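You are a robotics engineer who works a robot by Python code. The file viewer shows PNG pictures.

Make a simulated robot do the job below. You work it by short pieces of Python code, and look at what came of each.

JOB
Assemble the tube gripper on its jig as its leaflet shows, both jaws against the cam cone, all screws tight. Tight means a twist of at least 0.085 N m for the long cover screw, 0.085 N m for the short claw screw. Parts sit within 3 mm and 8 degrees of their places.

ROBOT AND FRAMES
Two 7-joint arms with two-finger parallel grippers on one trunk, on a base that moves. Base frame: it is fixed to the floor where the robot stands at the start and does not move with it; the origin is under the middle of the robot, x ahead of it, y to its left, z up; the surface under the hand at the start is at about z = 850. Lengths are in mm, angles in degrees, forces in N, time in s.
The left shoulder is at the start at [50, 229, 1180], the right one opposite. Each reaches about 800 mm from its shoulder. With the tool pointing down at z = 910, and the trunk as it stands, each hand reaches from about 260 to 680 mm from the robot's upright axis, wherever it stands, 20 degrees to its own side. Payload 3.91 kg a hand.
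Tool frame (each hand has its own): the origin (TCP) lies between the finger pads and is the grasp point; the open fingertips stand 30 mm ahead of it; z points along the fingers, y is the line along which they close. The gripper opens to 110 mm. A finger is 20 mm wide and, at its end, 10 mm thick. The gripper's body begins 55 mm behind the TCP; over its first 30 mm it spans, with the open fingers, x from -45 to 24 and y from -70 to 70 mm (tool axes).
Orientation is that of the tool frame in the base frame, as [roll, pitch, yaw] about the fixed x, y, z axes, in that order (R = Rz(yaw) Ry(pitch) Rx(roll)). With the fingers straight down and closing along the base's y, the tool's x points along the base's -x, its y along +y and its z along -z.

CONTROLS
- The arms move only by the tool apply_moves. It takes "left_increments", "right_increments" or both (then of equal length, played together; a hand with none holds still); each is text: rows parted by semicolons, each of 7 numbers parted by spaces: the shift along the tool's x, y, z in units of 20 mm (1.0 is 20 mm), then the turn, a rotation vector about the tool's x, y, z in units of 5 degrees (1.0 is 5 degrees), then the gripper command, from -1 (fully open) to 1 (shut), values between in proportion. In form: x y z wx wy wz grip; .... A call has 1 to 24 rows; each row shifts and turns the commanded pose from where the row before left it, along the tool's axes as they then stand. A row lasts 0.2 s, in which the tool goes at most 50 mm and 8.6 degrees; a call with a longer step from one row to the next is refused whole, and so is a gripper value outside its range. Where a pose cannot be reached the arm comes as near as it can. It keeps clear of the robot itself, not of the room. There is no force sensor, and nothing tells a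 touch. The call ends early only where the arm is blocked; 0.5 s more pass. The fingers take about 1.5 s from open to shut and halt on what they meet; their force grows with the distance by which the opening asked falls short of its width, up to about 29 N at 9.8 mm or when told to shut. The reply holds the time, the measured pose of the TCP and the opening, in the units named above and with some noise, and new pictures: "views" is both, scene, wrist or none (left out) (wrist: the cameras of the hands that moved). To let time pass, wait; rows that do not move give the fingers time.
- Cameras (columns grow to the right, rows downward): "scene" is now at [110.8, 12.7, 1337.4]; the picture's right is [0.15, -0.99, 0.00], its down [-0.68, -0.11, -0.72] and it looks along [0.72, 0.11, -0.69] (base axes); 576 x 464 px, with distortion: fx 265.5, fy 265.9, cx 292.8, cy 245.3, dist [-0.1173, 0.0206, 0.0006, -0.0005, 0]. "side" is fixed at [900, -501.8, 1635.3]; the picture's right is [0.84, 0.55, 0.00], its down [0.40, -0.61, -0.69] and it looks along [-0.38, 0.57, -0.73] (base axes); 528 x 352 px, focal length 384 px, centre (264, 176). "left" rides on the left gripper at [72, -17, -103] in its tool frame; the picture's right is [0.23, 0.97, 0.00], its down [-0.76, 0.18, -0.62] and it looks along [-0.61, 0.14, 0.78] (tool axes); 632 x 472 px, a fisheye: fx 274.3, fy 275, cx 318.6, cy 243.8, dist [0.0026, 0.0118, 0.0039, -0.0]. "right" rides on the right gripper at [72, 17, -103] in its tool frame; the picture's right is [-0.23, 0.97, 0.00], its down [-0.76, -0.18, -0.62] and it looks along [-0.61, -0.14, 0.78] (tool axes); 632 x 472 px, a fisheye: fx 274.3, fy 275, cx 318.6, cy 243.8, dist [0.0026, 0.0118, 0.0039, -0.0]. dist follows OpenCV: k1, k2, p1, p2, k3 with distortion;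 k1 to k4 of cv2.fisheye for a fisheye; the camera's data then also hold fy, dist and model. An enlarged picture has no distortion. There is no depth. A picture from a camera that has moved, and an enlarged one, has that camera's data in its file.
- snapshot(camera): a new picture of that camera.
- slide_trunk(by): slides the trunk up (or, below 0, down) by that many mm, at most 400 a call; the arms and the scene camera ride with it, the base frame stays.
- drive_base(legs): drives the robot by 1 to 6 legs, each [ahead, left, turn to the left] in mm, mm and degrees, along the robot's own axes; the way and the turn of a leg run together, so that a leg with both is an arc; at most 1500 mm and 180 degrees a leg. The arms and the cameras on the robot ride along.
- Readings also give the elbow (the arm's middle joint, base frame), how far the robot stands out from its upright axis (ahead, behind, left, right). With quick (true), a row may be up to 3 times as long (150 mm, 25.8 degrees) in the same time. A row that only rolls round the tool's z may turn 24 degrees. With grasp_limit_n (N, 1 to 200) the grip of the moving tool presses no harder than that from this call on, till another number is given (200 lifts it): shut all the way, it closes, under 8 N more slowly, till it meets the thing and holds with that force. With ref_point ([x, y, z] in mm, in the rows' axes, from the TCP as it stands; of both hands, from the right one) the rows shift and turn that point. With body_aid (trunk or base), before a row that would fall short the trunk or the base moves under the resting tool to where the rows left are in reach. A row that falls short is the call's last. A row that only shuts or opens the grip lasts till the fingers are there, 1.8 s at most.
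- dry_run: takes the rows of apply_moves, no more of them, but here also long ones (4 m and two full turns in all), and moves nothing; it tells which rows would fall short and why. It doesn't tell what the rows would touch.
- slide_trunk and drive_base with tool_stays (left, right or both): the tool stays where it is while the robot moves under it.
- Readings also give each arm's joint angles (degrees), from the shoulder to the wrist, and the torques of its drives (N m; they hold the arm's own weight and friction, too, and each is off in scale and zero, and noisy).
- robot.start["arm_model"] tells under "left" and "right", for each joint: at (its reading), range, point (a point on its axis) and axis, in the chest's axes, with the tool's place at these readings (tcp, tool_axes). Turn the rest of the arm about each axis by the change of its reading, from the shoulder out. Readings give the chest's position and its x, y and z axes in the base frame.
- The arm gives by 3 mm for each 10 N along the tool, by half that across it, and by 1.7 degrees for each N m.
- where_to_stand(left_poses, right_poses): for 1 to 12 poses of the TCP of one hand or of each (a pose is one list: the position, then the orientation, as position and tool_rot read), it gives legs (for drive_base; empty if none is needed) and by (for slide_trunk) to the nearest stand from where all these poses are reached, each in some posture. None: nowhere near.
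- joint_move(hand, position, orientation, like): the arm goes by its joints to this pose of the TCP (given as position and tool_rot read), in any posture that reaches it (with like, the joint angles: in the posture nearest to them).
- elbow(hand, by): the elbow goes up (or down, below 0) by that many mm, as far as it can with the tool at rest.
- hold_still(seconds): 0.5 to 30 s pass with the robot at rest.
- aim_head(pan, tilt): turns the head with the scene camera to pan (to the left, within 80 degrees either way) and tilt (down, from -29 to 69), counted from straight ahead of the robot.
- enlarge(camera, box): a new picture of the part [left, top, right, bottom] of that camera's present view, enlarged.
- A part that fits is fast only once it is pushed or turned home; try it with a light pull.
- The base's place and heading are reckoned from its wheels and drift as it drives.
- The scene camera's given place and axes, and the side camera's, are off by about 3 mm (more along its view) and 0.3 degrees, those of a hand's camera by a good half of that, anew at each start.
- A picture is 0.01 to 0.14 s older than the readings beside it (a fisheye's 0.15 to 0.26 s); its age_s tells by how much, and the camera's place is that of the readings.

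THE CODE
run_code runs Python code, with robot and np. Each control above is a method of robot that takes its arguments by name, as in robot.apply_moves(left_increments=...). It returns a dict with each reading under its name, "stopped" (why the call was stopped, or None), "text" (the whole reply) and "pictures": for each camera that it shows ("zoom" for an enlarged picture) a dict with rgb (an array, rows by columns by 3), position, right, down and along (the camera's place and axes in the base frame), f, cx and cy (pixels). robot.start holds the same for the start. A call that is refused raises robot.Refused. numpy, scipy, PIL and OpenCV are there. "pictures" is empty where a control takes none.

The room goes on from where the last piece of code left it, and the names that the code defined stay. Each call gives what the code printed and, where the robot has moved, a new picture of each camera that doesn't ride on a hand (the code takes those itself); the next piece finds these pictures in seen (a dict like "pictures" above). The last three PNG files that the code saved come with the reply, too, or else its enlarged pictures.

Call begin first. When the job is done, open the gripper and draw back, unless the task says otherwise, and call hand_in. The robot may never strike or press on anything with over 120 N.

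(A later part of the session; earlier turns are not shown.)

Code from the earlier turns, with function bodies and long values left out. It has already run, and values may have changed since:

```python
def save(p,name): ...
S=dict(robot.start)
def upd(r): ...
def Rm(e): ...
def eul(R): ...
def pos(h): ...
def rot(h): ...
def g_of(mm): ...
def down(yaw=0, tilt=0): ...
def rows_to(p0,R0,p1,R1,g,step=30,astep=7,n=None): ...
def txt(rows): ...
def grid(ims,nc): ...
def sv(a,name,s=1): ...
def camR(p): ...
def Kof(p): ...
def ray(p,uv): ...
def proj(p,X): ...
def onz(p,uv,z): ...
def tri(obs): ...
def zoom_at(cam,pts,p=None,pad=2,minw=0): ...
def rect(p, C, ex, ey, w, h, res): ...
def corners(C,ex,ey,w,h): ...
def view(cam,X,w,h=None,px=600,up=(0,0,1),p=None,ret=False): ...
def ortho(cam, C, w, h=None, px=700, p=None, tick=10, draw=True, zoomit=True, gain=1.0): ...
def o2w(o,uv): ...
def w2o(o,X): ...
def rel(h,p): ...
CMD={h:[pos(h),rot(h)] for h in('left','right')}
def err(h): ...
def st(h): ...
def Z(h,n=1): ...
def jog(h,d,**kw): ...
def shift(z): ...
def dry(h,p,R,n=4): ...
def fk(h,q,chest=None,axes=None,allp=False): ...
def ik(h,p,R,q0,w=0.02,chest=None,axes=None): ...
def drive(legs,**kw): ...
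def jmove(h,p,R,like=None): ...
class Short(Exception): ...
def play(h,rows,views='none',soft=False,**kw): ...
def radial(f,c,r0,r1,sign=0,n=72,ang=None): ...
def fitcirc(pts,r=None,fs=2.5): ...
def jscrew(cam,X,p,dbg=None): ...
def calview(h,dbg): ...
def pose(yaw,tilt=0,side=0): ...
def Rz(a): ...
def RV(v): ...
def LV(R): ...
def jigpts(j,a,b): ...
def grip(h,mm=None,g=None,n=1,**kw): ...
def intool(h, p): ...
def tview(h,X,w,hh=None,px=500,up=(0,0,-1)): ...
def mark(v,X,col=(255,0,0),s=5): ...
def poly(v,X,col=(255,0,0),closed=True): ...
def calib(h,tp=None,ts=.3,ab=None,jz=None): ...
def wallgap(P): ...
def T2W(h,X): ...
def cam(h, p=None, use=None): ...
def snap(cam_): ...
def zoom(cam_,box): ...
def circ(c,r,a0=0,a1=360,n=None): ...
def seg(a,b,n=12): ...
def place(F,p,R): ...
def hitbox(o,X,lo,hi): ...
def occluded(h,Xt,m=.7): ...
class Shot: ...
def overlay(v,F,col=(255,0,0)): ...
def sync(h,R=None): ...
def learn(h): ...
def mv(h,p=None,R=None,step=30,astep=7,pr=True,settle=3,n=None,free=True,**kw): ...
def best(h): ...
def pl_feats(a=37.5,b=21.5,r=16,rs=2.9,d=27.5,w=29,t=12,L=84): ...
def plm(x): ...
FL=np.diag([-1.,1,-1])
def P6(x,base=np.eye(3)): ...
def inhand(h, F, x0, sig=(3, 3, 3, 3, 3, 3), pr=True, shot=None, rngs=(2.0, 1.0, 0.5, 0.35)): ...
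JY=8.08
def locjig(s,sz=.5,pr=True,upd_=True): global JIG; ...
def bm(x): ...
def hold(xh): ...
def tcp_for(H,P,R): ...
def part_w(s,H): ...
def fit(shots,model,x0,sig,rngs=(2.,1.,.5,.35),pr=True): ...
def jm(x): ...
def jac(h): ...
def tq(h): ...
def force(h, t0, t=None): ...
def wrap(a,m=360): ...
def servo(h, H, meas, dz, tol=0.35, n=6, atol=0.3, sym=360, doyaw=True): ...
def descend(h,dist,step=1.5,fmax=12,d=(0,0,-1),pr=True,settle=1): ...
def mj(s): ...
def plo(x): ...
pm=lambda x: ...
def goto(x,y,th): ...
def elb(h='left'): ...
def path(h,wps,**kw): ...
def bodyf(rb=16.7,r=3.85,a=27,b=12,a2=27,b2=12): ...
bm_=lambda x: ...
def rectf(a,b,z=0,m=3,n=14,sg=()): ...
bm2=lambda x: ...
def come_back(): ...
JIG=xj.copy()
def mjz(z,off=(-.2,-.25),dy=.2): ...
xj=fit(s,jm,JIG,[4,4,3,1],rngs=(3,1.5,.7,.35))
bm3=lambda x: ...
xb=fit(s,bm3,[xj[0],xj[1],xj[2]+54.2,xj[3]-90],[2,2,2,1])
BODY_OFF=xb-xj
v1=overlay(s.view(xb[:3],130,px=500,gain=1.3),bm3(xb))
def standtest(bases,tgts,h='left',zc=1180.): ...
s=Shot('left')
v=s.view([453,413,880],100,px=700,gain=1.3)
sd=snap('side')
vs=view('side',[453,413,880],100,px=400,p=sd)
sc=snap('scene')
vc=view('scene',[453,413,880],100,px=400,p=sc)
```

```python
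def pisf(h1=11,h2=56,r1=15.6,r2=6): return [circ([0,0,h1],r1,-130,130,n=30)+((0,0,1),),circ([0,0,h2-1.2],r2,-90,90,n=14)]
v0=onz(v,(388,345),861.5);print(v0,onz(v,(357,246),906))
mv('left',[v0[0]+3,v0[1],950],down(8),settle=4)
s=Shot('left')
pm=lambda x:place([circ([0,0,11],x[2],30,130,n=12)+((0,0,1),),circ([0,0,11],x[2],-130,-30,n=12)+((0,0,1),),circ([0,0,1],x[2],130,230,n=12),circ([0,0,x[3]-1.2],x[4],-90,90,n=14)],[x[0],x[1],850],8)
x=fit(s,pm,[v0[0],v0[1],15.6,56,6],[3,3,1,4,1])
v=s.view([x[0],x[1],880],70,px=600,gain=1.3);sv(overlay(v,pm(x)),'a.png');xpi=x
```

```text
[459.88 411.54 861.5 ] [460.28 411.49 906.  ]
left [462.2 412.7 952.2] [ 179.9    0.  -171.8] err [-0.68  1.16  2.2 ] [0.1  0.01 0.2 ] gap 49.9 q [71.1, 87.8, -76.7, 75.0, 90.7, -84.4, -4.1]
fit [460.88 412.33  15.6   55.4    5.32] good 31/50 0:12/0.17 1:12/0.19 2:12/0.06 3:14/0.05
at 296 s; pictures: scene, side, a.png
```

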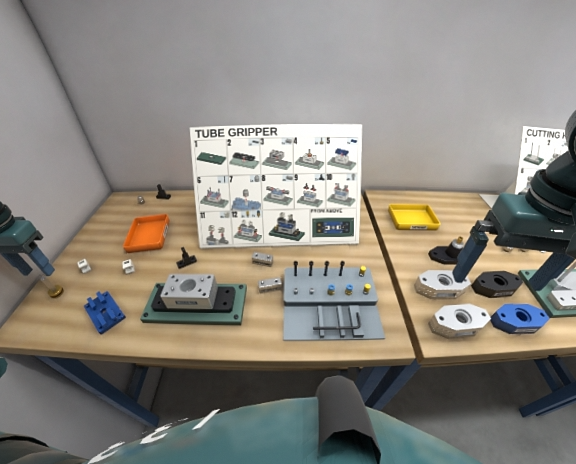

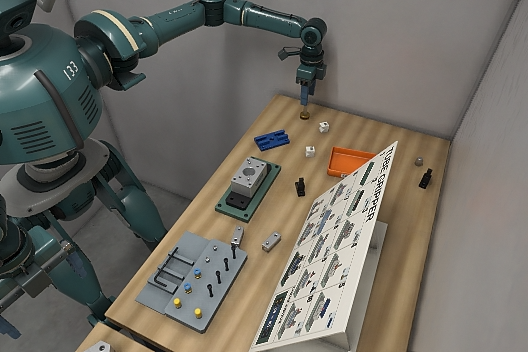

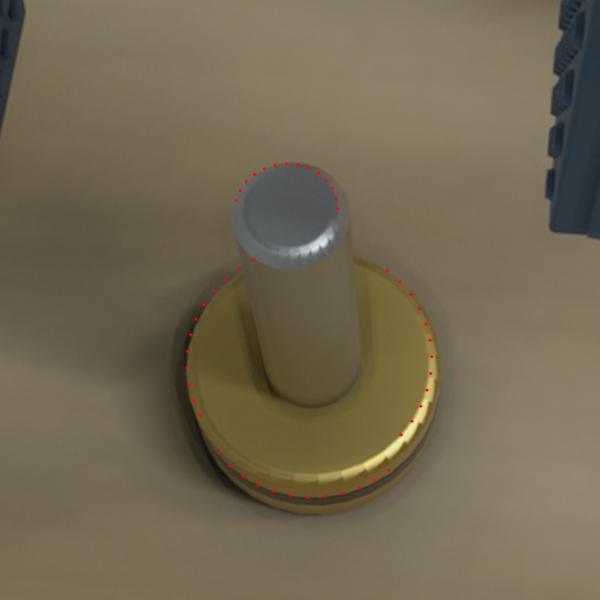

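```python
def cylsil(c,r,z0,z1,cam_,arcs='tb',sides=True,n=8,sg=(),span=80):
    d=np.array(c[:2])-cam_[:2];D=np.linalg.norm(d);a=np.degrees(np.arctan2(d[1],d[0]));b=90+np.degrees(np.arcsin(min(1,r/D)));F=[]
    e=lambda t:np.array([c[0]+r*np.cos(np.radians(t)),c[1]+r*np.sin(np.radians(t))])
    if sides: F+=[seg([*e(a-b),z0],[*e(a-b),z1],n)+sg,seg([*e(a+b),z1],[*e(a+b),z0],n)+sg]
    if 't' in arcs: F.append(circ([c[0],c[1],z1],r,a-span,a+span,14)+sg)
    if 'b' in arcs: F.append(circ([c[0],c[1],z0],r,a+180-span+10,a+180+span-10,14)+sg)
    return F
def toH(s,P,R=np.eye(3)): return s.R.T@(np.array(P)-s.P),s.R.T@R
grip('left',30,n=0)
mv('left',[460.2,411.7,918],down(8),step=10)
print(grip('left',g=1,n=3))
jog('left',[0,0,15],step=5,free=False,pr=False)
path('left',[([470,380,1030],down(0)),([490,200,1030],down(-40)),([489,54,1010],down(JY-90))],settle=4)
s=Shot('left');P0=s.P+s.R@[0,0,68]
pm=lambda x,s:cylsil(x[:2],x[3],x[2]+1,x[2]+11,s.p['position'],arcs='b')+cylsil(x[:2],x[4],x[2]+14,x[2]+x[5]-1.2,s.p['position'],arcs='t')
x=fit(s,pm,[*P0,15.7,6,56],[2,2,2,.3,.2,2])
v=s.view(P0+[0,0,25],80,px=600,gain=1.3);sv(overlay(v,pm(x,s)),'a.png');print(toH(s,x[:3])[0])
```

```text
left [460.3 413.1 917.7] [ 179.9    0.  -171.8] err [ 0.1  1.4 -0.3] [0.1  0.01 0.2 ] gap 29.9 q [67.4, 87.1, -78.9, 74.1, 92.0, -78.7, -4.4]
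11.2
left [ 489.    53.2 1012.7] [-179.9    0.    98. ] err [ 0.   -0.7   2.36] [-0.01  0.09 -0.07] gap 11.2 q [75.3, 62.0, -68.4, 117.6, 87.8, -100.8, -27.4]
  elbow [299.8, 285.2, 1145.4] wall gap 198
fit [488.52  54.41 943.57  15.94   5.98  56.23] good 37/52 0:8/0.03 1:8/0.02 2:13/0.02 4:4/0.01 5:8/0.09
[ 1.09  0.03 67.74]
at 307 s; pictures: scene, side, a.png
```

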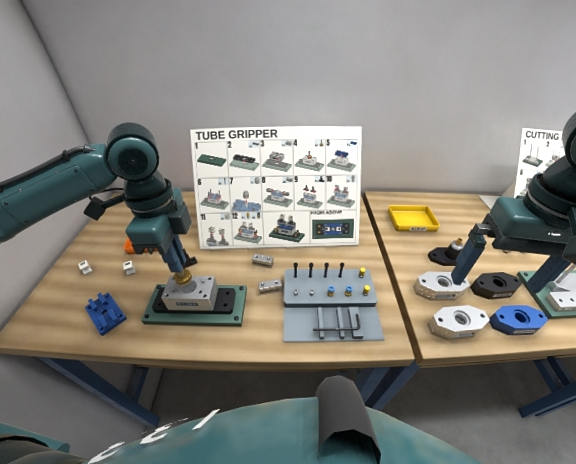

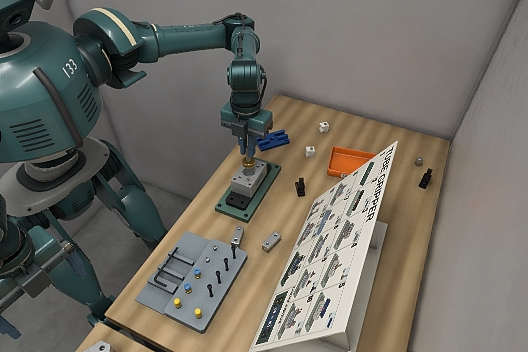

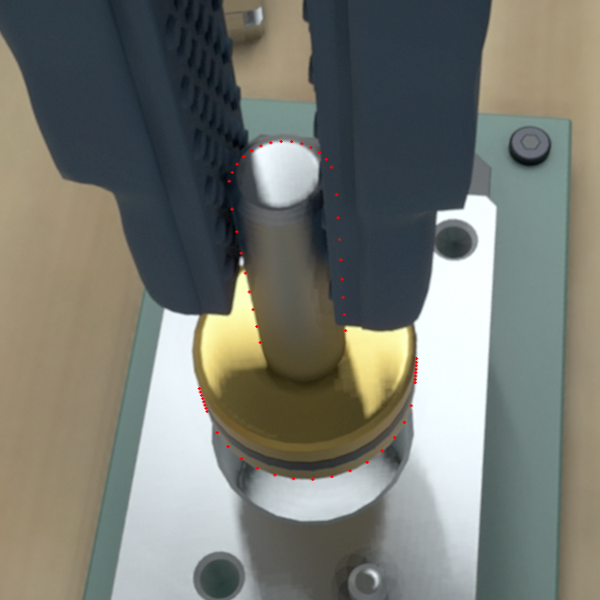

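```python
H=(np.array([1.05,0.03,67.8]),FL)
xj=fit(s,jm,JIG,[8,8,3,2],rngs=(8,4,2,1,.5));JIG=xj.copy()
def mbody(s,pr=False):
    x=fit(s,lambda x:place(rectf(47.9,29,-.2)[1:],x[:3],x[3]),fit(s,jm,JIG,[4,4,3,1],rngs=(3,1.5,.7,.35),pr=False)+BODY_OFF,[.5,.5,.5,.3],rngs=(.7,.35),pr=pr)
    return x[:3],x[3]
print(mbody(s,True))
def servo(h,H,meas,dz,tol=.35,n=6,atol=.35,sym=360,doyaw=True,hop=4):
    for i in range(n):
        s=Shot(h);T,yaw=meas(s);P,R=part_w(s,H)
        e=np.array(T)+[0,0,dz]-P;a=wrap(yaw-np.degrees(np.arctan2(R[1,0],R[0,0])),sym) if doyaw else 0.
        print('  servo',e,round(a,2))
        servo.e=e;servo.s=s;servo.T=np.array(T)
        if (np.linalg.norm(e[:2])<tol and abs(e[2])<1.2 and abs(a)<atol) or i==n-1: return e
        if abs(e[2])<.5: e[2]=0
        k=1. if np.linalg.norm(e)>1.5 else .7
        if abs(a)<atol*.7: a=0
        R0=CMD[h][1];R1=Rz(a)@R0;p1=CMD[h][0]+k*e+R0@H[0]-R1@H[0]
        if hop and np.linalg.norm(e)<3: mv(h,p1+[0,0,hop],R1,pr=False,free=False,settle=0)
        mv(h,p1,R1,step=10,pr=False,free=False)
servo('left',H,mbody,3,doyaw=False)
descend('left',21,step=1.5,fmax=12)
sv(view('scene',[488,54,925],130,100,px=600),'a.png')
```

```text
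fit [489.7   52.75 864.26   8.25] good 60/60 0:20/0.00 1:20/0.00 2:20/0.03
fit [489.9   52.44 918.09 -81.53] good 35/42 0:10/0.00 1:14/0.02 2:14/0.01
(array([489.9 ,  52.44, 918.09]), np.float64(-81.53099796810348))
  servo [  1.38  -1.93 -22.43] 0.0
  servo [-1.91  0.06  1.56] 0.0
  servo [ 0.32  0.59 -0.15] 0.0
  servo [0.26 0.28 0.17] 0.0
  servo [ 0.21  0.29 -0.15] 0.0
  servo [-0.21 -0.86  0.22] 0.0
1.5:-2,1,3 3.0:-1,1,3 4.5:-1,-1,2 6.0:-0,0,1 7.5:-2,-0,4 9.0:-1,0,1 10.5:-2,0,3 12.0:-1,0,2 13.5:-2,1,2 15.0:-1,0,1 16.5:-3,0,2 18.0:-0,0,3 19.5:-1,0,3 21.0:-1,0,2
  cmd [489.02  52.84 968.47] err [0.88 0.36 0.93]
at 322 s; pictures: scene, side, a.png
```

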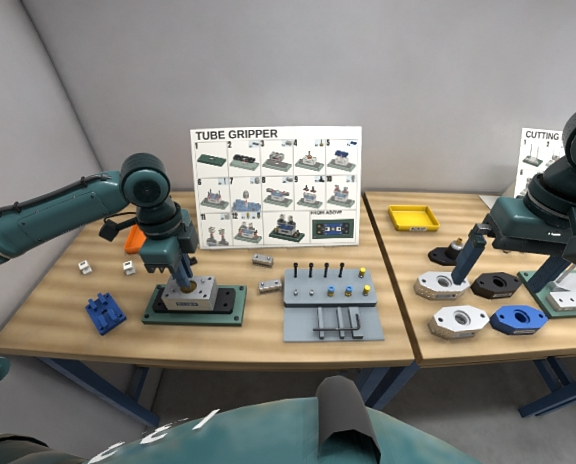

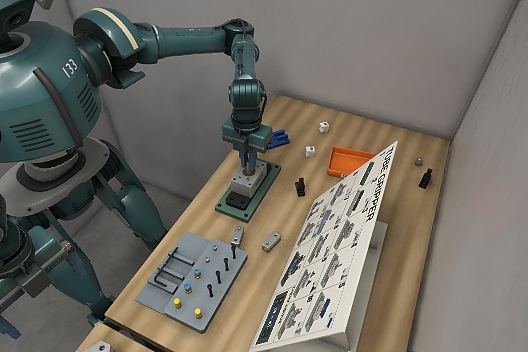

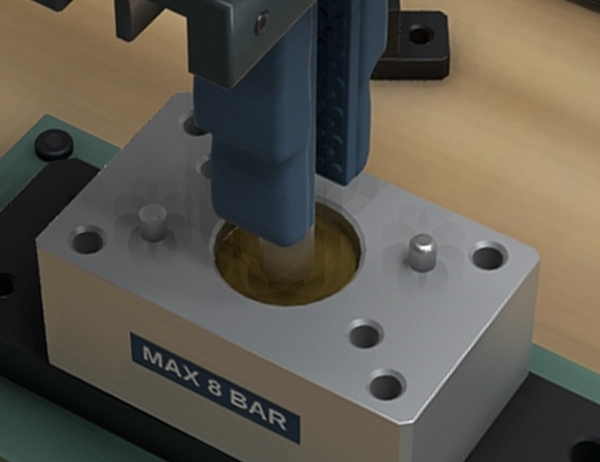

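```python
d,F=descend('left',18,step=1.5,fmax=10)
s=Shot('left');T,_=mbody(s);print('piston bottom below top',part_w(s,H)[0]-T)
sv(s.view(T+[0,0,10],70,px=400),'a.png')
```

```text
1.5:1,-0,1 3.0:-1,0,2 4.5:-0,-0,1 6.0:-0,0,1 7.5:0,0,1 9.0:-0,0,1 10.5:-1,0,2 12.0:-2,-1,1 13.5:-0,1,2 15.0:0,0,6 16.5:0,-1,9 18.0:-1,-1,13 CONTACT
  cmd [489.02  52.84 950.47] err [-1.12  0.26  6.33]
piston bottom below top [ -0.02   0.1  -30.93]
at 328 s; pictures: scene, side, a.png
```

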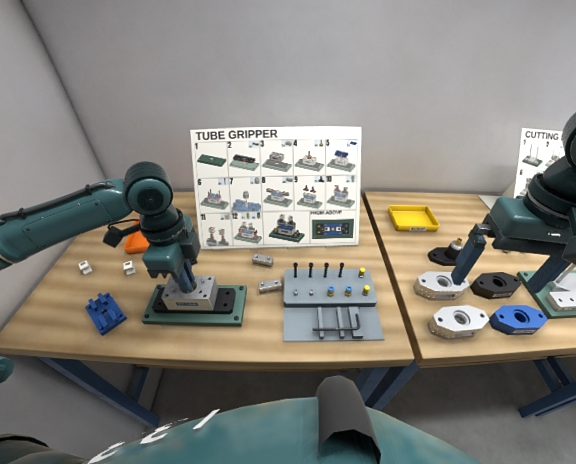

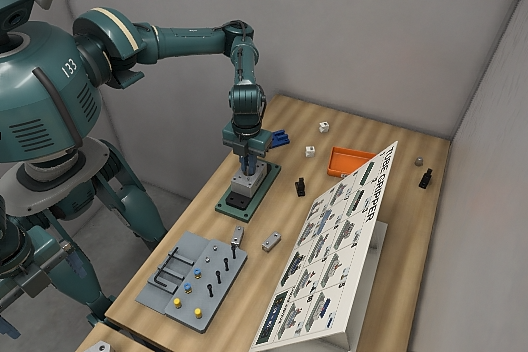

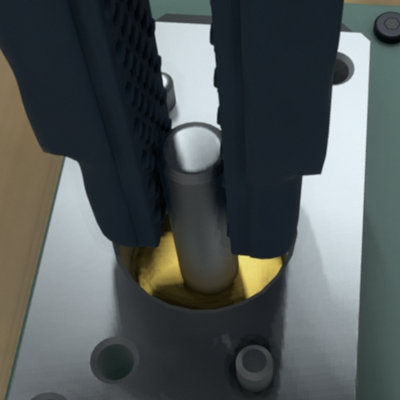

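```python
jog('left',[0,0,4],free=False,pr=False)
grip('left',40,n=1)
jog('left',[0,0,50],step=15,pr=False)
grip('left',90,n=0)
path('left',[([450,250,1000],down(0))],settle=4)
s=Shot('left')
o=s.ortho([432,250,862],140,px=840,gain=1.3);sv(o,'a.png')
sv(view('scene',[432,250,860],130,100,px=600),'b.png')
```

```text
left [450.2 250.9 999.2] [ 180.     0.2 -179.8] err [ 0.18  0.81 -0.72] [ 0.   -0.18  0.18] gap 89.4 q [65.2, 90.9, -63.8, 109.3, 90.9, -91.0, 19.3]
  elbow [157.5, 329.3, 1184.0] wall gap 135
at 336 s; pictures: scene, side, a.png, b.png
```

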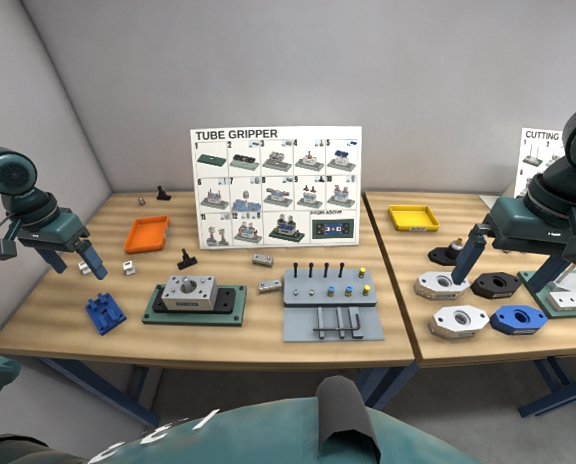

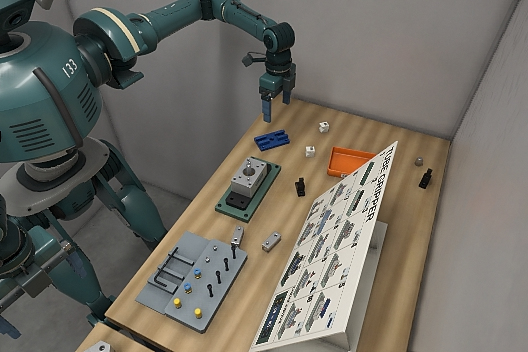

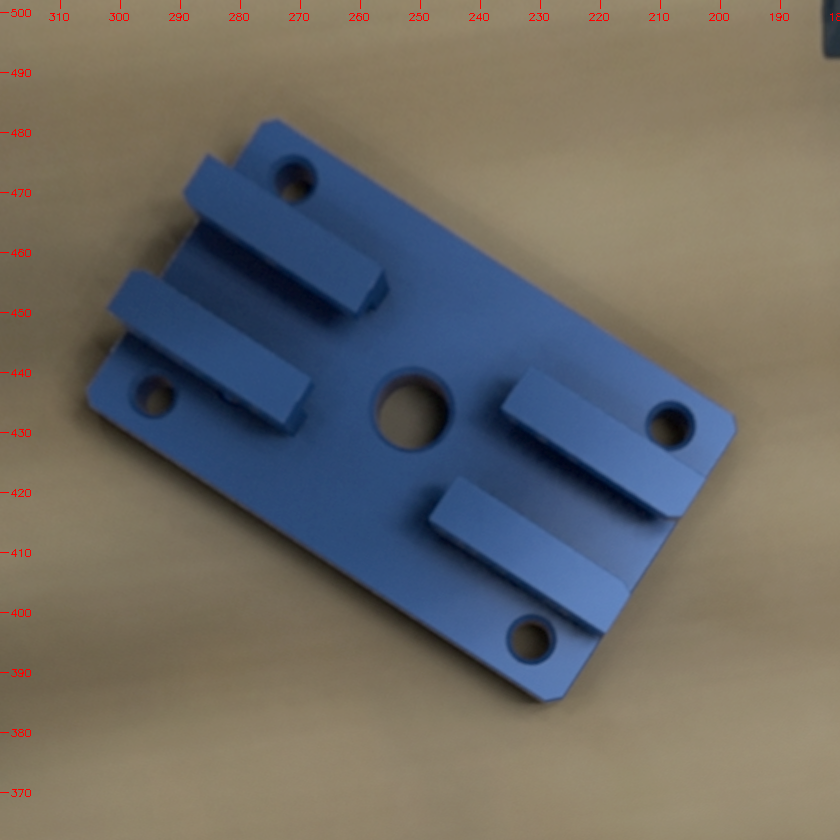

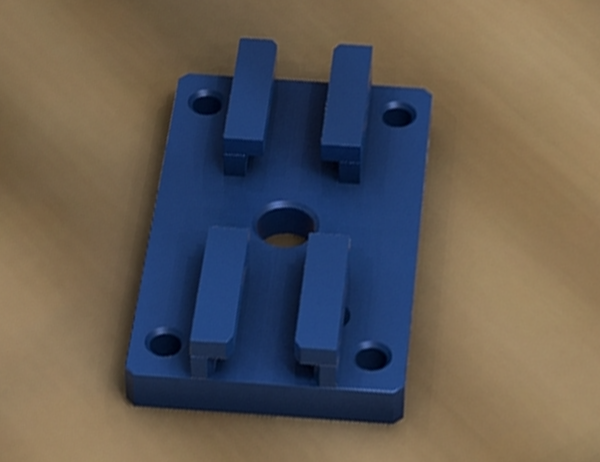

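```python
mv('left',[434,251,990],down(-60),astep=8,pr=False)
mv('left',[434,251,935],down(-121.7),astep=8,settle=4);elb()
s=Shot('left')
def covf(r=3.1,rc=6.3,a=47.9,b=29): return [circ([0,0,-.8],rc)]+[circ([i*38,j*21.5,-.8],r) for i in(1,-1) for j in(1,-1)]+[seg([a-3,b,-.2],[-a+3,b,-.2],14),seg([-a+3,-b,-.2],[a-3,-b,-.2],14),seg([-a,26,-.2],[-a,17,-.2],5),seg([-a,-17,-.2],[-a,-26,-.2],5)]
cm=lambda x:place(covf(*x[4:6]),x[:3],x[3])
xc=fit(s,cm,[434,251.2,860,-121.7,3.1,6.3],[3,3,3,3,.3,.5])
v=s.view(xc[:3],110,px=800,gain=1.3);sv(overlay(v,cm(xc)),'a.png')
```

```text
left [432.4 251.  935.3] [-179.9    0.1   58.3] err [-1.6 -0.   0.3] [-0.03  0.14  0.  ] gap 89.4 q [55.0, 92.9, -66.7, 111.1, 87.4, -78.6, -102.4]
  elbow [149.1, 333.0, 1184.9] wall gap 130
fit [ 433.47  250.59  860.18 -122.93    3.34    7.31] good 150/178 0:28/0.23 1:28/0.02 2:28/0.01 3:28/0.03 4:28/0.03 5:14/0.07 6:14/0.02 7:5/0.34 8:5/0.00
at 341 s; pictures: scene, side, a.png
```

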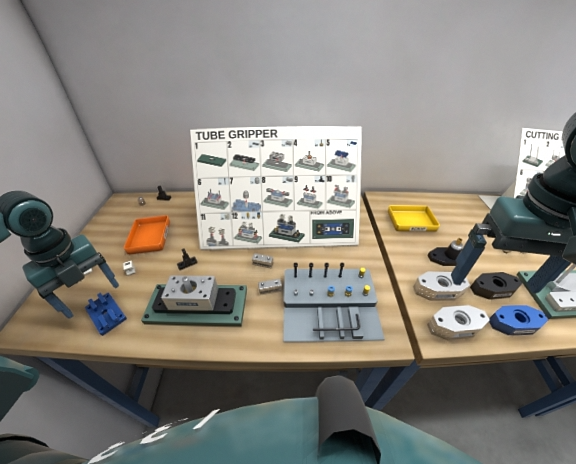

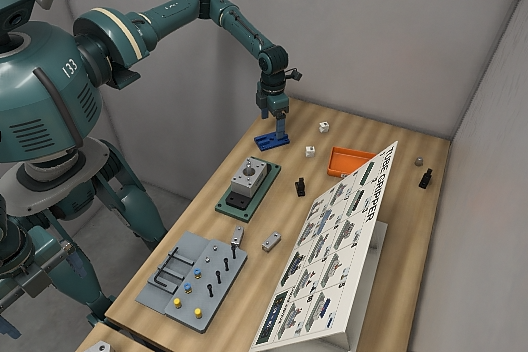

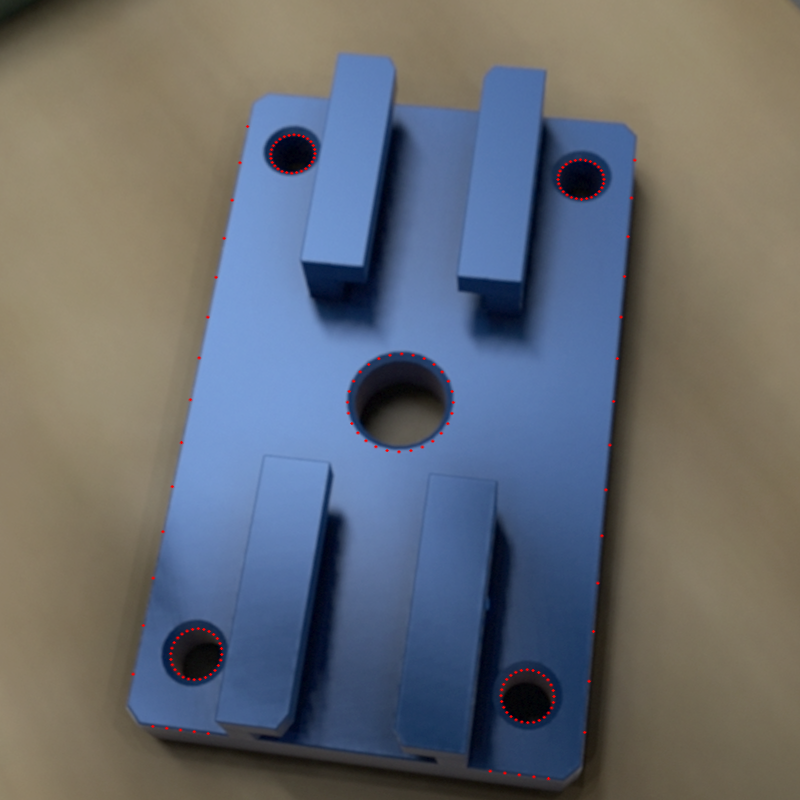

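```python
def railf(yi,yo,zt,x0,x1=48):
    F=[]
    for i in(1,-1):
        for j in (1,-1):
            F+=[seg([i*(x0+2),j*yi,zt],[i*(x1-4),j*yi,zt],8),seg([i*(x0+2),j*yo,zt],[i*(x1-4),j*yo,zt],8),seg([i*x0,j*(yi+1),zt],[i*x0,j*(yo-1),zt],4),seg([i*x1,j*(yi+2.5),zt],[i*x1,j*(yo-1),zt],4)]
    return F
rm=lambda x:place(railf(*x),xc[:3],xc[3])
for uv in [(265,456),(331,461),(428,474),(497,481),(303,262),(365,266),(458,277),(523,280),(340,54),(546,70)]: print((onz(v,uv,872)-xc[:3])@Rz(xc[3]),end='')
xr_=fit(s,rm,[6.3,15,12,15,48],[2,2,3,3,.1],rngs=(1.5,.8,.4))
v=s.view(xc[:3],110,px=500,gain=1.3);sv(overlay(v,rm(xr_)),'a.png')
grip('left',76,n=0)
mv('left',[xc[0],xc[1],900],down(xc[3]),step=12,pr=False)
mv('left',[xc[0],xc[1],882.5],step=8)
print(grip('left',g=1,n=3))
jog('left',[0,0,15],step=5,free=False,pr=False)
jog('left',[0,0,85],step=20)
COVF=covf(3.34)[1:]
xh,st_,m=inhand('left',COVF,[0,0,22.5,0,0,0],sig=(3,3,3,2,2,2))
```

```text
[-14.43  14.62  11.82][-14.12   6.14  11.82][-14.41  -6.28  11.82][-14.32 -14.97  11.82][13.57 14.32 11.82][13.87  5.91 11.82][13.57 -6.66 11.82][ 14.05 -15.26  11.82][47.37 14.49 11.82][ 47.48 -15.03  11.82]fit [ 6.46 14.9  11.35 14.13 47.97] good 78/96 0:8/0.02 1:8/0.07 2:4/0.01 3:4/0.01 4:8/0.01 5:8/0.05 6:4/0.06 7:4/0.02 8:8/0.01 9:8/0.19 10:4/0.09 11:4/0.13 12:8/0.01 13:8/0.39 14:4/0.14 15:4/0.03
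left [434.7 251.2 881.7] [-179.9    0.1   57.2] err [ 1.23  0.61 -0.8 ] [-0.03  0.12  0.12] gap 75.4 q [50.2, 89.9, -70.6, 108.3, 83.4, -70.8, -102.6]
58.2
left [434.6 251.3 982.5] [-179.9    0.1   57.3] err [1.   0.65 0.08] [-0.02  0.11  0.21] gap 58.2 q [57.2, 94.1, -60.4, 111.8, 90.9, -86.4, -103.8]
fit [ 0.03  0.01 22.83 -0.33  0.08  0.04] good 137/150 0:28/0.01 1:28/0.00 2:28/0.06 3:28/0.06 4:14/0.07 5:11/0.04 6:5/0.02 7:5/0.02
at 349 s; pictures: scene, side, a.png
```

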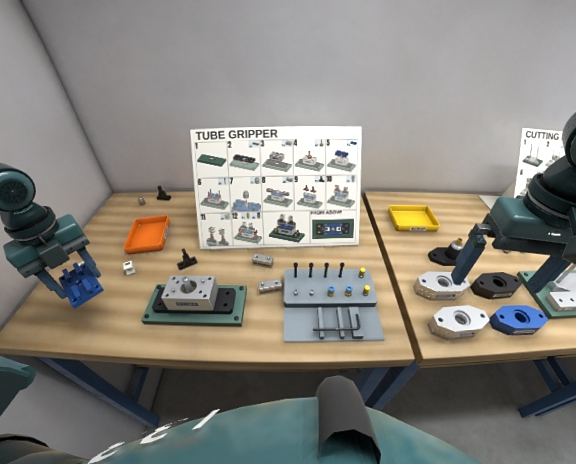

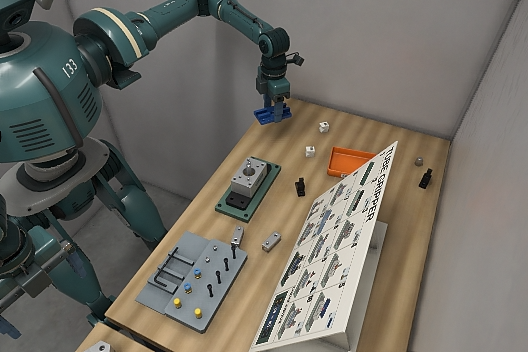

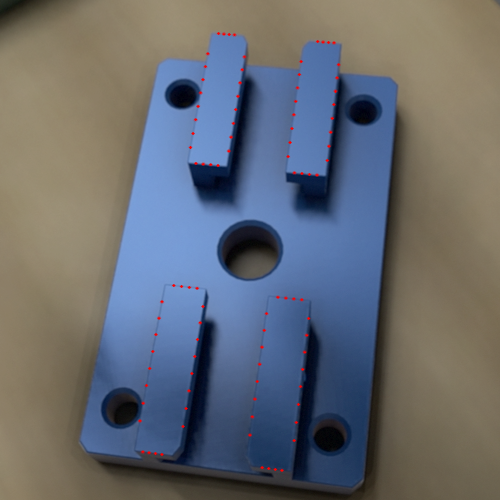

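```python
H=hold(xh)
mv('left',[470,150,1010],down(-100),pr=False)
mv('left',*tcp_for(H,[JIG[0],JIG[1],929.3+36],JIG[3]-90),settle=4)
def mjo(z,off):
    def f(s):
        x=fit(s,jm,JIG,[4,4,3,1],rngs=(3,1.5,.7,.35),pr=False);f.x=x
        if fit.good<30: print('poor jig fit',fit.good,fit.q)
        return x[:3]+[off[0],off[1],z],x[3]+off[3]
    return f
mc=mjo(64.3,BODY_OFF)
servo('left',H,mc,28,tol=.45)
d,F=descend('left',18,step=1.5,fmax=8)
if d>17.9:
    servo('left',H,mc,10,tol=.6,n=2,hop=0)
    descend('left',14,step=1.5,fmax=12)
s=Shot('left');T,yaw=mc(s);xh2,_,_=inhand('left',COVF,xh);print(part_w(s,hold(xh2))[0]-T)
sv(view('scene',[488,54,920],150,110,px=700),'a.png')
```

```text
left [490.4  52.7 989. ] [-180.     0.2   98.6] err [ 0.68 -0.04  0.87] [-0.15 -0.1   0.02] gap 58.2 q [64.2, 60.2, -60.0, 117.4, 82.1, -101.9, -27.6]
  servo [-0.55  0.99 -8.  ] -0.01
  servo [-0.22 -0.25 -0.24] 0.04
1.5:2,1,-1 3.0:2,1,-1 4.5:-0,-0,0 6.0:-0,-1,-0 7.5:0,-0,-2 9.0:0,0,-1 10.5:1,0,-0 12.0:0,-1,0 13.5:0,-1,-1 15.0:1,1,-0 16.5:0,-0,-2 18.0:1,0,0
  cmd [489.24  53.73 962.21] err [-0.74  0.97 -0.81]
  servo [ 0.09 -0.25 -1.28] 0.06
  servo [ 0.01 -0.24  1.15] 0.05
1.4:-0,-0,3 2.8:1,1,2 4.2:-1,-0,3 5.6:-1,-1,2 7.0:-0,-0,2 8.4:0,1,2 9.8:0,1,2 11.2:-1,1,8 12.6:-0,1,9 14.0:-1,1,12 CONTACT
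  cmd [489.3   53.55 947.31] err [0.1  0.75 5.39]
fit [-0.03  0.03 22.93 -0.33  0.06  0.  ] good 137/150 0:28/0.02 1:28/0.02 2:28/0.07 3:28/0.06 4:14/0.06 5:11/0.11 6:5/0.02 7:5/0.02
[0.15 0.3  0.17]
at 367 s; pictures: scene, side, a.png
```

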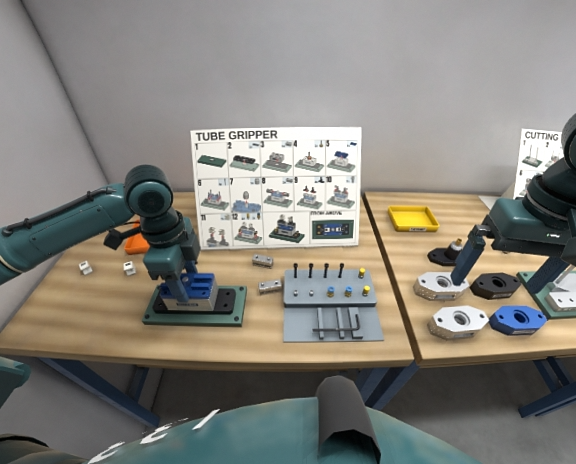

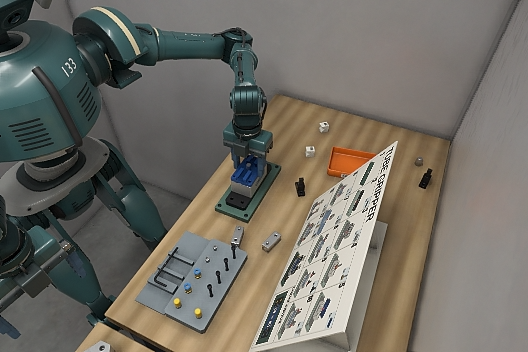

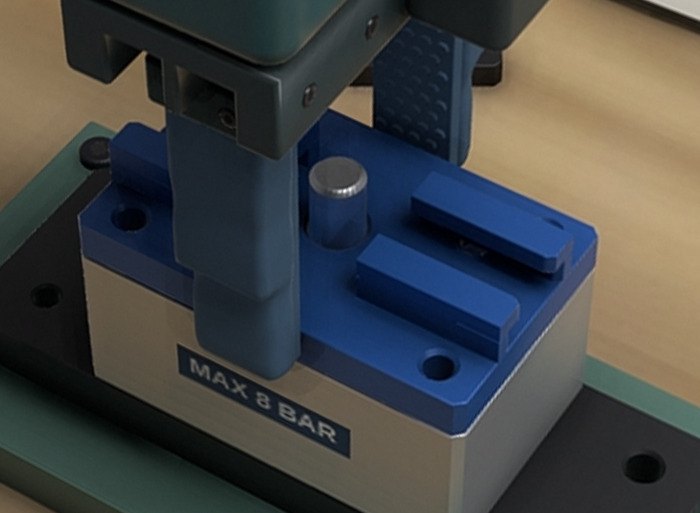

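```python
jog('left',[0,0,4],free=False,pr=False)
grip('left',78,n=1)
jog('left',[0,0,45],step=15,settle=4,pr=False)
s=Shot('left');xj=fit(s,jm,JIG,[4,4,3,1],rngs=(3,1.5,.7,.35))
cm=lambda x:place(COVF,x[:3],P6(x))
xc=fit(s,cm,[*(xj+BODY_OFF+[0,0,10,0]),0,0],[2,2,2,1,1,1]);COV_OFF=xc[:4]-xj;print(COV_OFF);COV=xc[:4].copy()
v1=overlay(s.view(xc[:3],120,px=500,gain=1.3),cm(xc))
grip('left',40,n=0)
path('left',[([540,-120,1020],down(-30)),([580,-190,985],down(8))],settle=4)
s=Shot('left');o=s.ortho([570,-210,890],170,110,px=1020,gain=1.4);sv(o,'b.png');sv(v1,'a.png')
sv(view('scene',[590,-200,885],150,90,px=900),'c.png')
```

```text
fit [489.24  53.74 864.53   8.12] good 60/60 0:20/0.00 1:20/0.02 2:20/0.02
fit [489.64  53.68 928.83 -81.71  -0.16  -0.05] good 129/150 0:28/0.02 1:28/0.04 2:28/0.06 3:28/0.07 4:14/0.03 5:14/0.13 6:5/0.35 7:5/0.10
[  0.4   -0.06  64.31 -89.83]
left [ 578.6 -189.1  984.9] [ 180.     0.4 -172. ] err [-1.26  0.81 -0.09] [ 0.05 -0.36  0.  ] gap 40.0 q [79.8, 14.4, -76.9, 82.3, 78.3, -98.9, 74.6]
  elbow [438.6, 72.3, 1131.8] wall gap 428
at 376 s; pictures: scene, side, b.png, a.png, c.png
```

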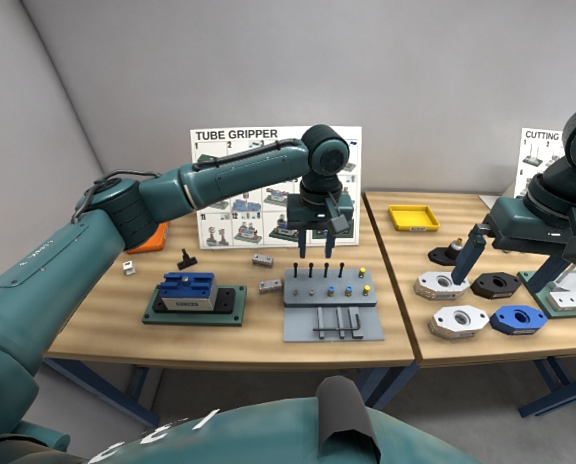

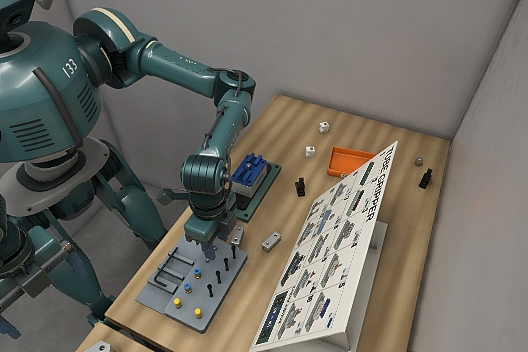

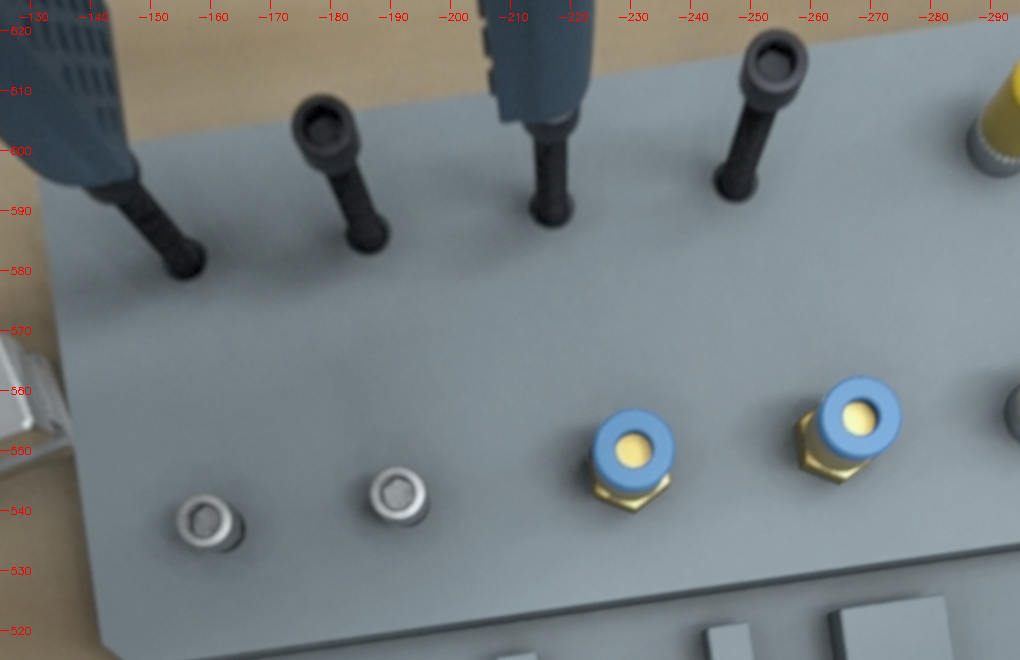

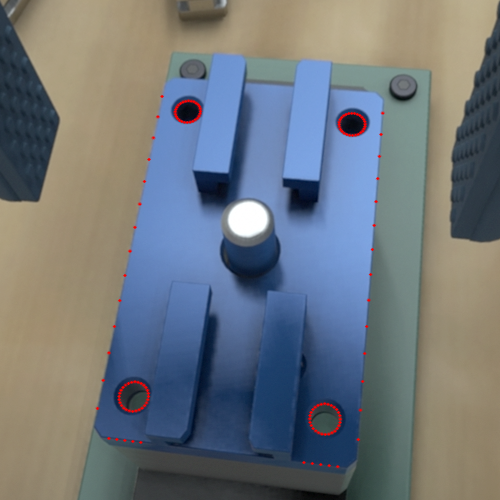

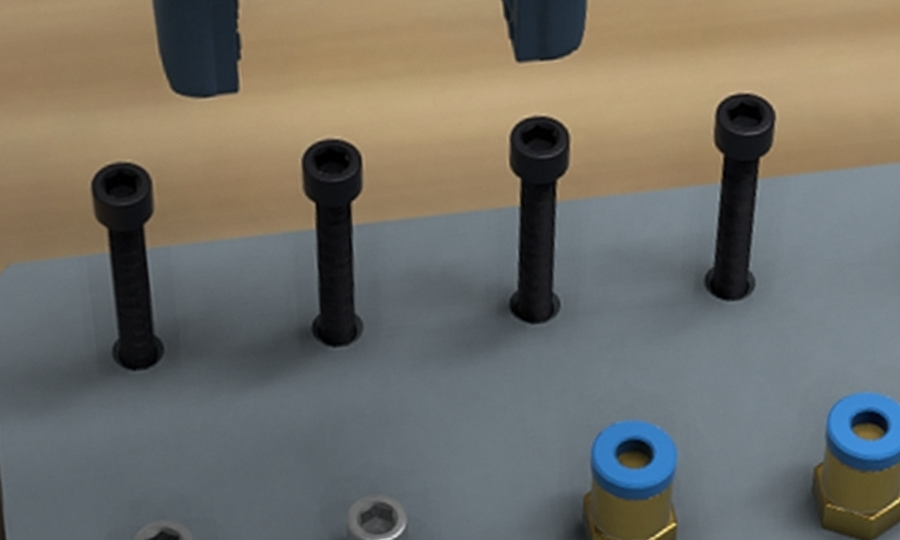

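```python
sA=s;oA=o
hl=[o2w(o,u) for u in [(185,258),(367,233),(551,208),(736,181)]]
def reproj(X,s,z): 
    c=s.p['position'];return c+(X-c)*(z-c[2])/(X[2]-c[2])
hl=[reproj(X,s,870) for X in hl];print(np.array(hl))
grip('left',30,n=0)
mv('left',[hl[0][0]-8,hl[0][1],950],down(8),settle=4)
s=Shot('left')
def scrm(x,s):
    c=s.p['position'];return cylsil(x[:2],x[3],x[2]-6,x[2]-.6,c,arcs='t',sg=(1,))+cylsil(x[5:7],x[4],872,x[2]-16,c,arcs='',sg=(1,))+[circ([x[5],x[6],870],x[7],110,250,10)+(1,)]
x=fit(s,scrm,[*hl[0][:2],910,4.9,2.95,*hl[0][:2],4],[2,2,4,.5,.5,2,2,.5],rngs=(3,1.5,.7,.35))
v=s.view([x[0],x[1],893],50,px=700,gain=1.8);sv(overlay(v,scrm(x,s)),'a.png')
```

```text
[[ 589.25 -149.63  870.  ]
 [ 593.83 -183.02  870.  ]
 [ 598.42 -216.77  870.  ]
 [ 603.37 -250.71  870.  ]]
left [ 581.1 -150.9  950.9] [ 180.     0.4 -172. ] err [-0.15 -1.26  0.9 ] [ 0.06 -0.4   0.  ] gap 29.8 q [76.0, 20.7, -77.8, 85.8, 76.0, -95.9, 71.7]
fit [ 589.45 -148.61  911.11    4.86    2.95  588.81 -148.84    4.33] good 55/56 0:8/0.02 1:8/0.01 2:14/0.01 3:8/0.00 4:7/0.01 5:10/0.00
at 378 s; pictures: scene, side, a.png
```

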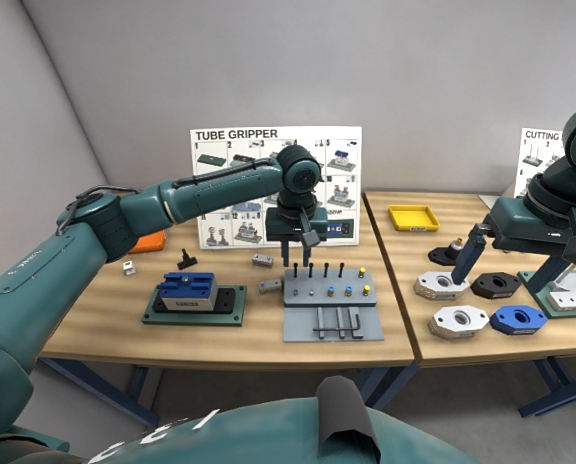

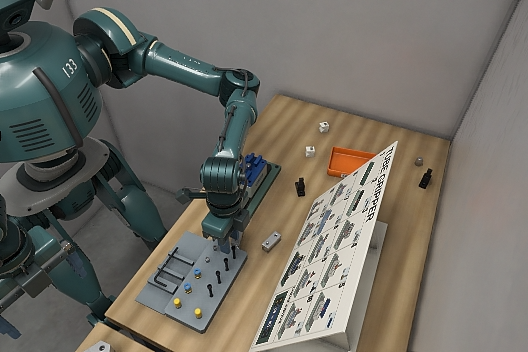

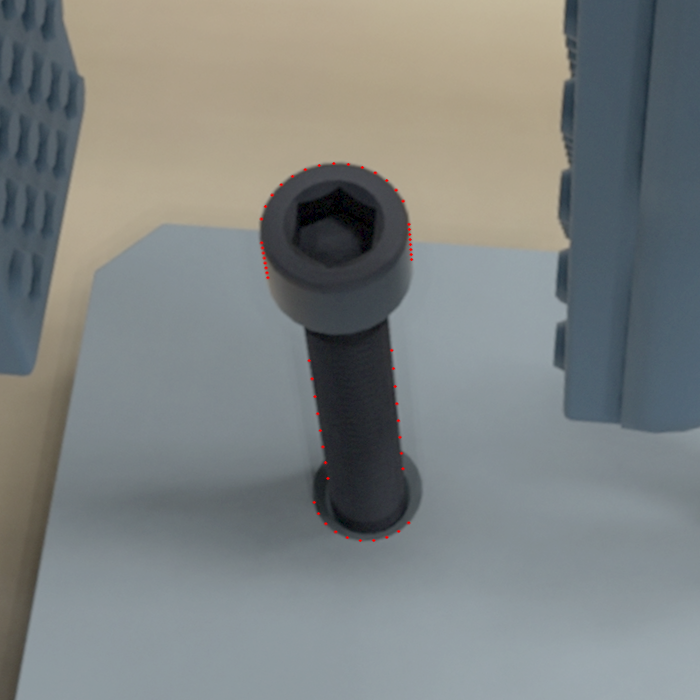

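```python
sh=[s]
for yw in (-82,98):
    mv('left',[hl[0][0],hl[0][1],975],down(8),pr=False,settle=0)
    mv('left',np.r_[hl[0][:2],960]-Rz(yw)@[10,0,0],down(yw),astep=8,settle=4,pr=False);sh.append(Shot('left'))
def scrm2(x,s):
    c=s.p['position'];d=x[:2]-c[:2];a=np.degrees(np.arctan2(d[1],d[0]))
    return cylsil(x[:2],x[3],x[2]-6,x[2]-.6,c,arcs='t',sg=(1,))+cylsil(x[5:7],x[4],x[8]+2,x[8]+8,c,arcs='',sg=(1,))+[circ([x[5],x[6],x[8]],x[7],a+100,a+260,10)+(1,)]
x2=fit(sh,scrm2,[*x,870],[2,2,4,.5,.5,2,2,.5,5],rngs=(3,2,1.5,1))
sv(grid([overlay(s_.view([x2[0],x2[1],890],50,px=400,gain=1.8),scrm2(x2,s_))['rgb'] for s_ in sh],3),'a.png')
```

```text
fit [ 588.56 -149.06  912.82    4.76    3.76  588.81 -148.8     4.37  870.11] good 71/168 0:8/0.02 1:8/0.15 2:14/0.05 3:8/0.60 4:8/0.31 5:10/0.01 0:5/1.10 1:8/0.34 2:13/0.35 3:8/0.04 4:8/0.74 0:8/0.20 1:8/0.16 2:14/0.21 3:5/0.19 4:8/0.40 5:10/0.29
at 388 s; pictures: scene, side, a.png
```

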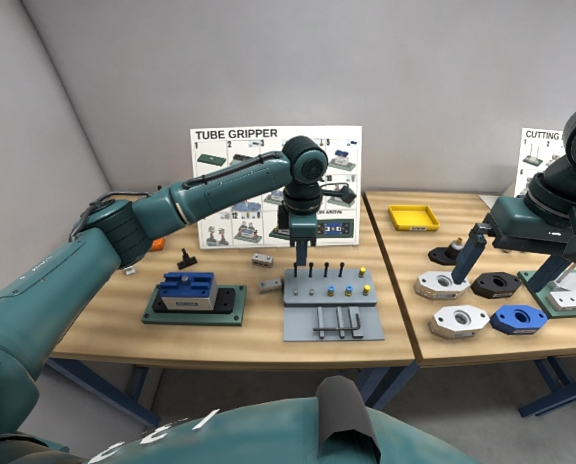

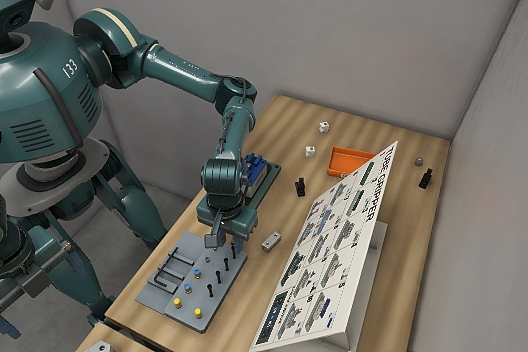

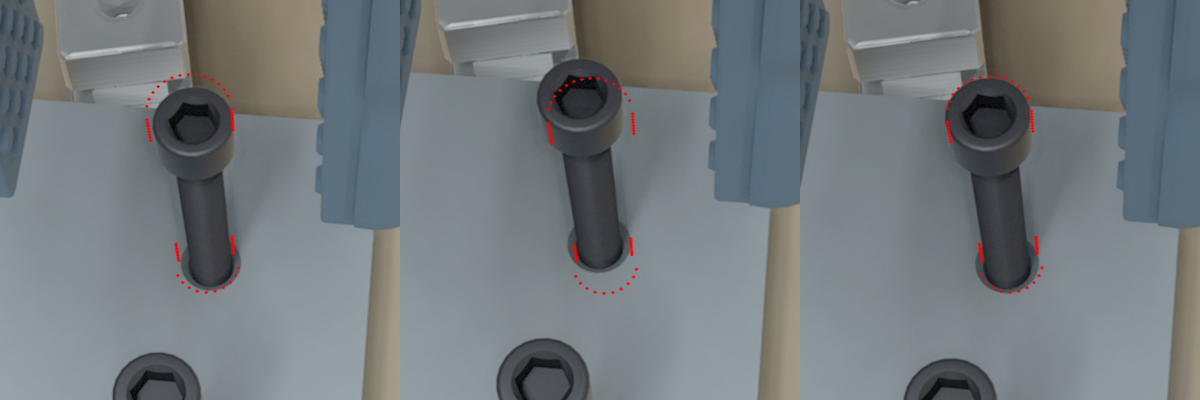

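```python
def trir(rs):
    A=np.zeros((3,3));b=np.zeros(3)
    rs=[(o,(X-o)/np.linalg.norm(X-o)) for o,X in rs]
    for o,d in rs: M=np.eye(3)-np.outer(d,d);A+=M;b+=M@o
    X=np.linalg.solve(A,b);return X,[round(float(np.linalg.norm(np.cross(X-o,d))),2) for o,d in rs]
def scrm2(x,s):
    c=s.p['position'];d=x[:2]-c[:2];a=np.degrees(np.arctan2(d[1],d[0]))
    return cylsil(x[:2],x[3],x[2]-6,x[2]-.6,c,arcs='t',sg=(1,))+[circ([x[4],x[5],870],x[6],a+70,a+290,14)+(1,)]
r1=[];r2=[];ims=[]
for yw in (98,8,-82):
    mv('left',np.r_[hl[0][:2],960]-Rz(yw)@[10,0,0],down(yw),astep=8,settle=4,pr=False);s=Shot('left')
    x=fit(s,scrm2,[589,-149,910,4.9,589,-149,4.3],[2,2,0,.5,2,2,.3],rngs=(3,1.5,.7,.35));c=s.p['position']
    r1.append((c,x[:3].copy()));r2.append((c,np.r_[x[4:6],870]));ims.append(overlay(s.view([589,-149,890],50,px=300,gain=1.8),scrm2(x,s))['rgb'])
print(trir(r1),trir(r2));sv(grid(ims,3),'a.png')
```

```text
fit [ 587.91 -147.86  910.      4.79  588.36 -149.01    4.33] good 40/44 0:8/0.05 1:8/0.06 2:14/0.01 3:14/0.01
fit [ 589.28 -148.09  910.      4.87  588.18 -148.5     4.32] good 44/44 0:8/0.02 1:8/0.02 2:14/0.01 3:14/0.00
fit [ 588.71 -149.18  910.      4.79  588.86 -149.36    4.34] good 34/44 0:8/0.01 1:8/0.01 2:12/0.22 3:14/0.01
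(array([ 588.37, -148.49,  911.51]), [0.22, 0.14, 0.1]) (array([ 588.42, -148.94,  870.34]), [0.19, 0.54, 0.45])
at 396 s; pictures: scene, side, a.png
```

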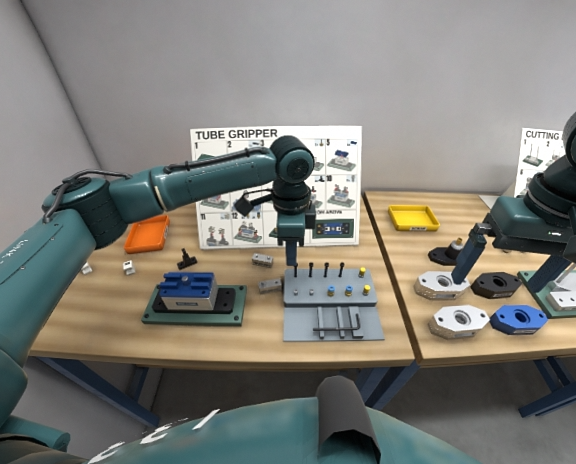

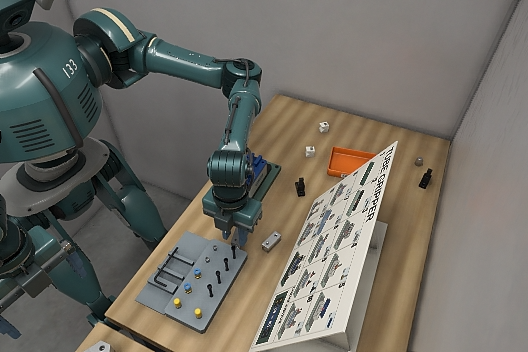

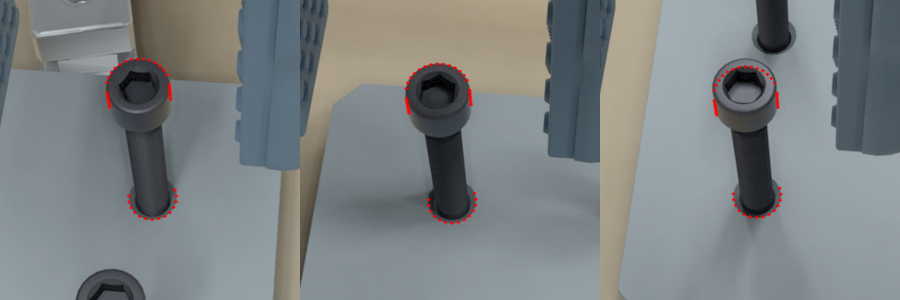

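```python
def headm(x,s): return cylsil(x[:2],4.8,x[2]-5.8,x[2]-.6,s.p['position'],arcs='t',sg=(1,))
def pick_screw(k,ox,h='left'):
    R=down(8);grip(h,22,n=0)
    mv(h,np.r_[hl[k][:2],990]-R@[ox,0,0],R,pr=False,settle=0)
    mv(h,np.r_[hl[k][:2],950]-R@[ox,0,0],R,pr=False,settle=4,step=15)
    s=Shot(h);x=fit(s,headm,[hl[k][0]-.7,hl[k][1]+.8,912],[3,3,0],rngs=(3,1.5,.7,.35))
    t=x+[0,0,24]-R@[ox,0,0];mv(h,CMD[h][0]+t-s.P,step=7)
    print('gap',grip(h,g=1,n=3))
    d,F=descend(h,6,step=3,d=(0,0,1),fmax=15)
    jog(h,[0,0,24],step=8,pr=False,free=False);jog(h,[0,0,50],settle=4,pr=False)
pick_screw(0,5.5)
s=Shot('left');P0=s.P+s.R@[5.5,0,55]
v=s.view(P0,80,px=600,gain=1.6);v2=view('scene',P0,90,px=600)
sv(grid([v['rgb'],v2['rgb']],2),'a.png')
```

```text
fit [ 588.74 -148.94  912.  ] good 27/30 0:8/0.03 1:8/0.06 2:14/0.01
left [ 594.  -148.2  937. ] [ 179.9    0.2 -171.9] err [-0.3   0.24  1.69] [ 0.11 -0.17  0.09] gap 21.6 q [76.4, 19.9, -79.6, 82.0, 76.4, -93.7, 69.1]
gap 8.4
3.0:-2,-1,-0 6.0:-1,-0,-1
  cmd [ 594.27 -148.42  941.48] err [-0.17 -0.58  1.92]
at 408 s; pictures: scene, side, a.png
```

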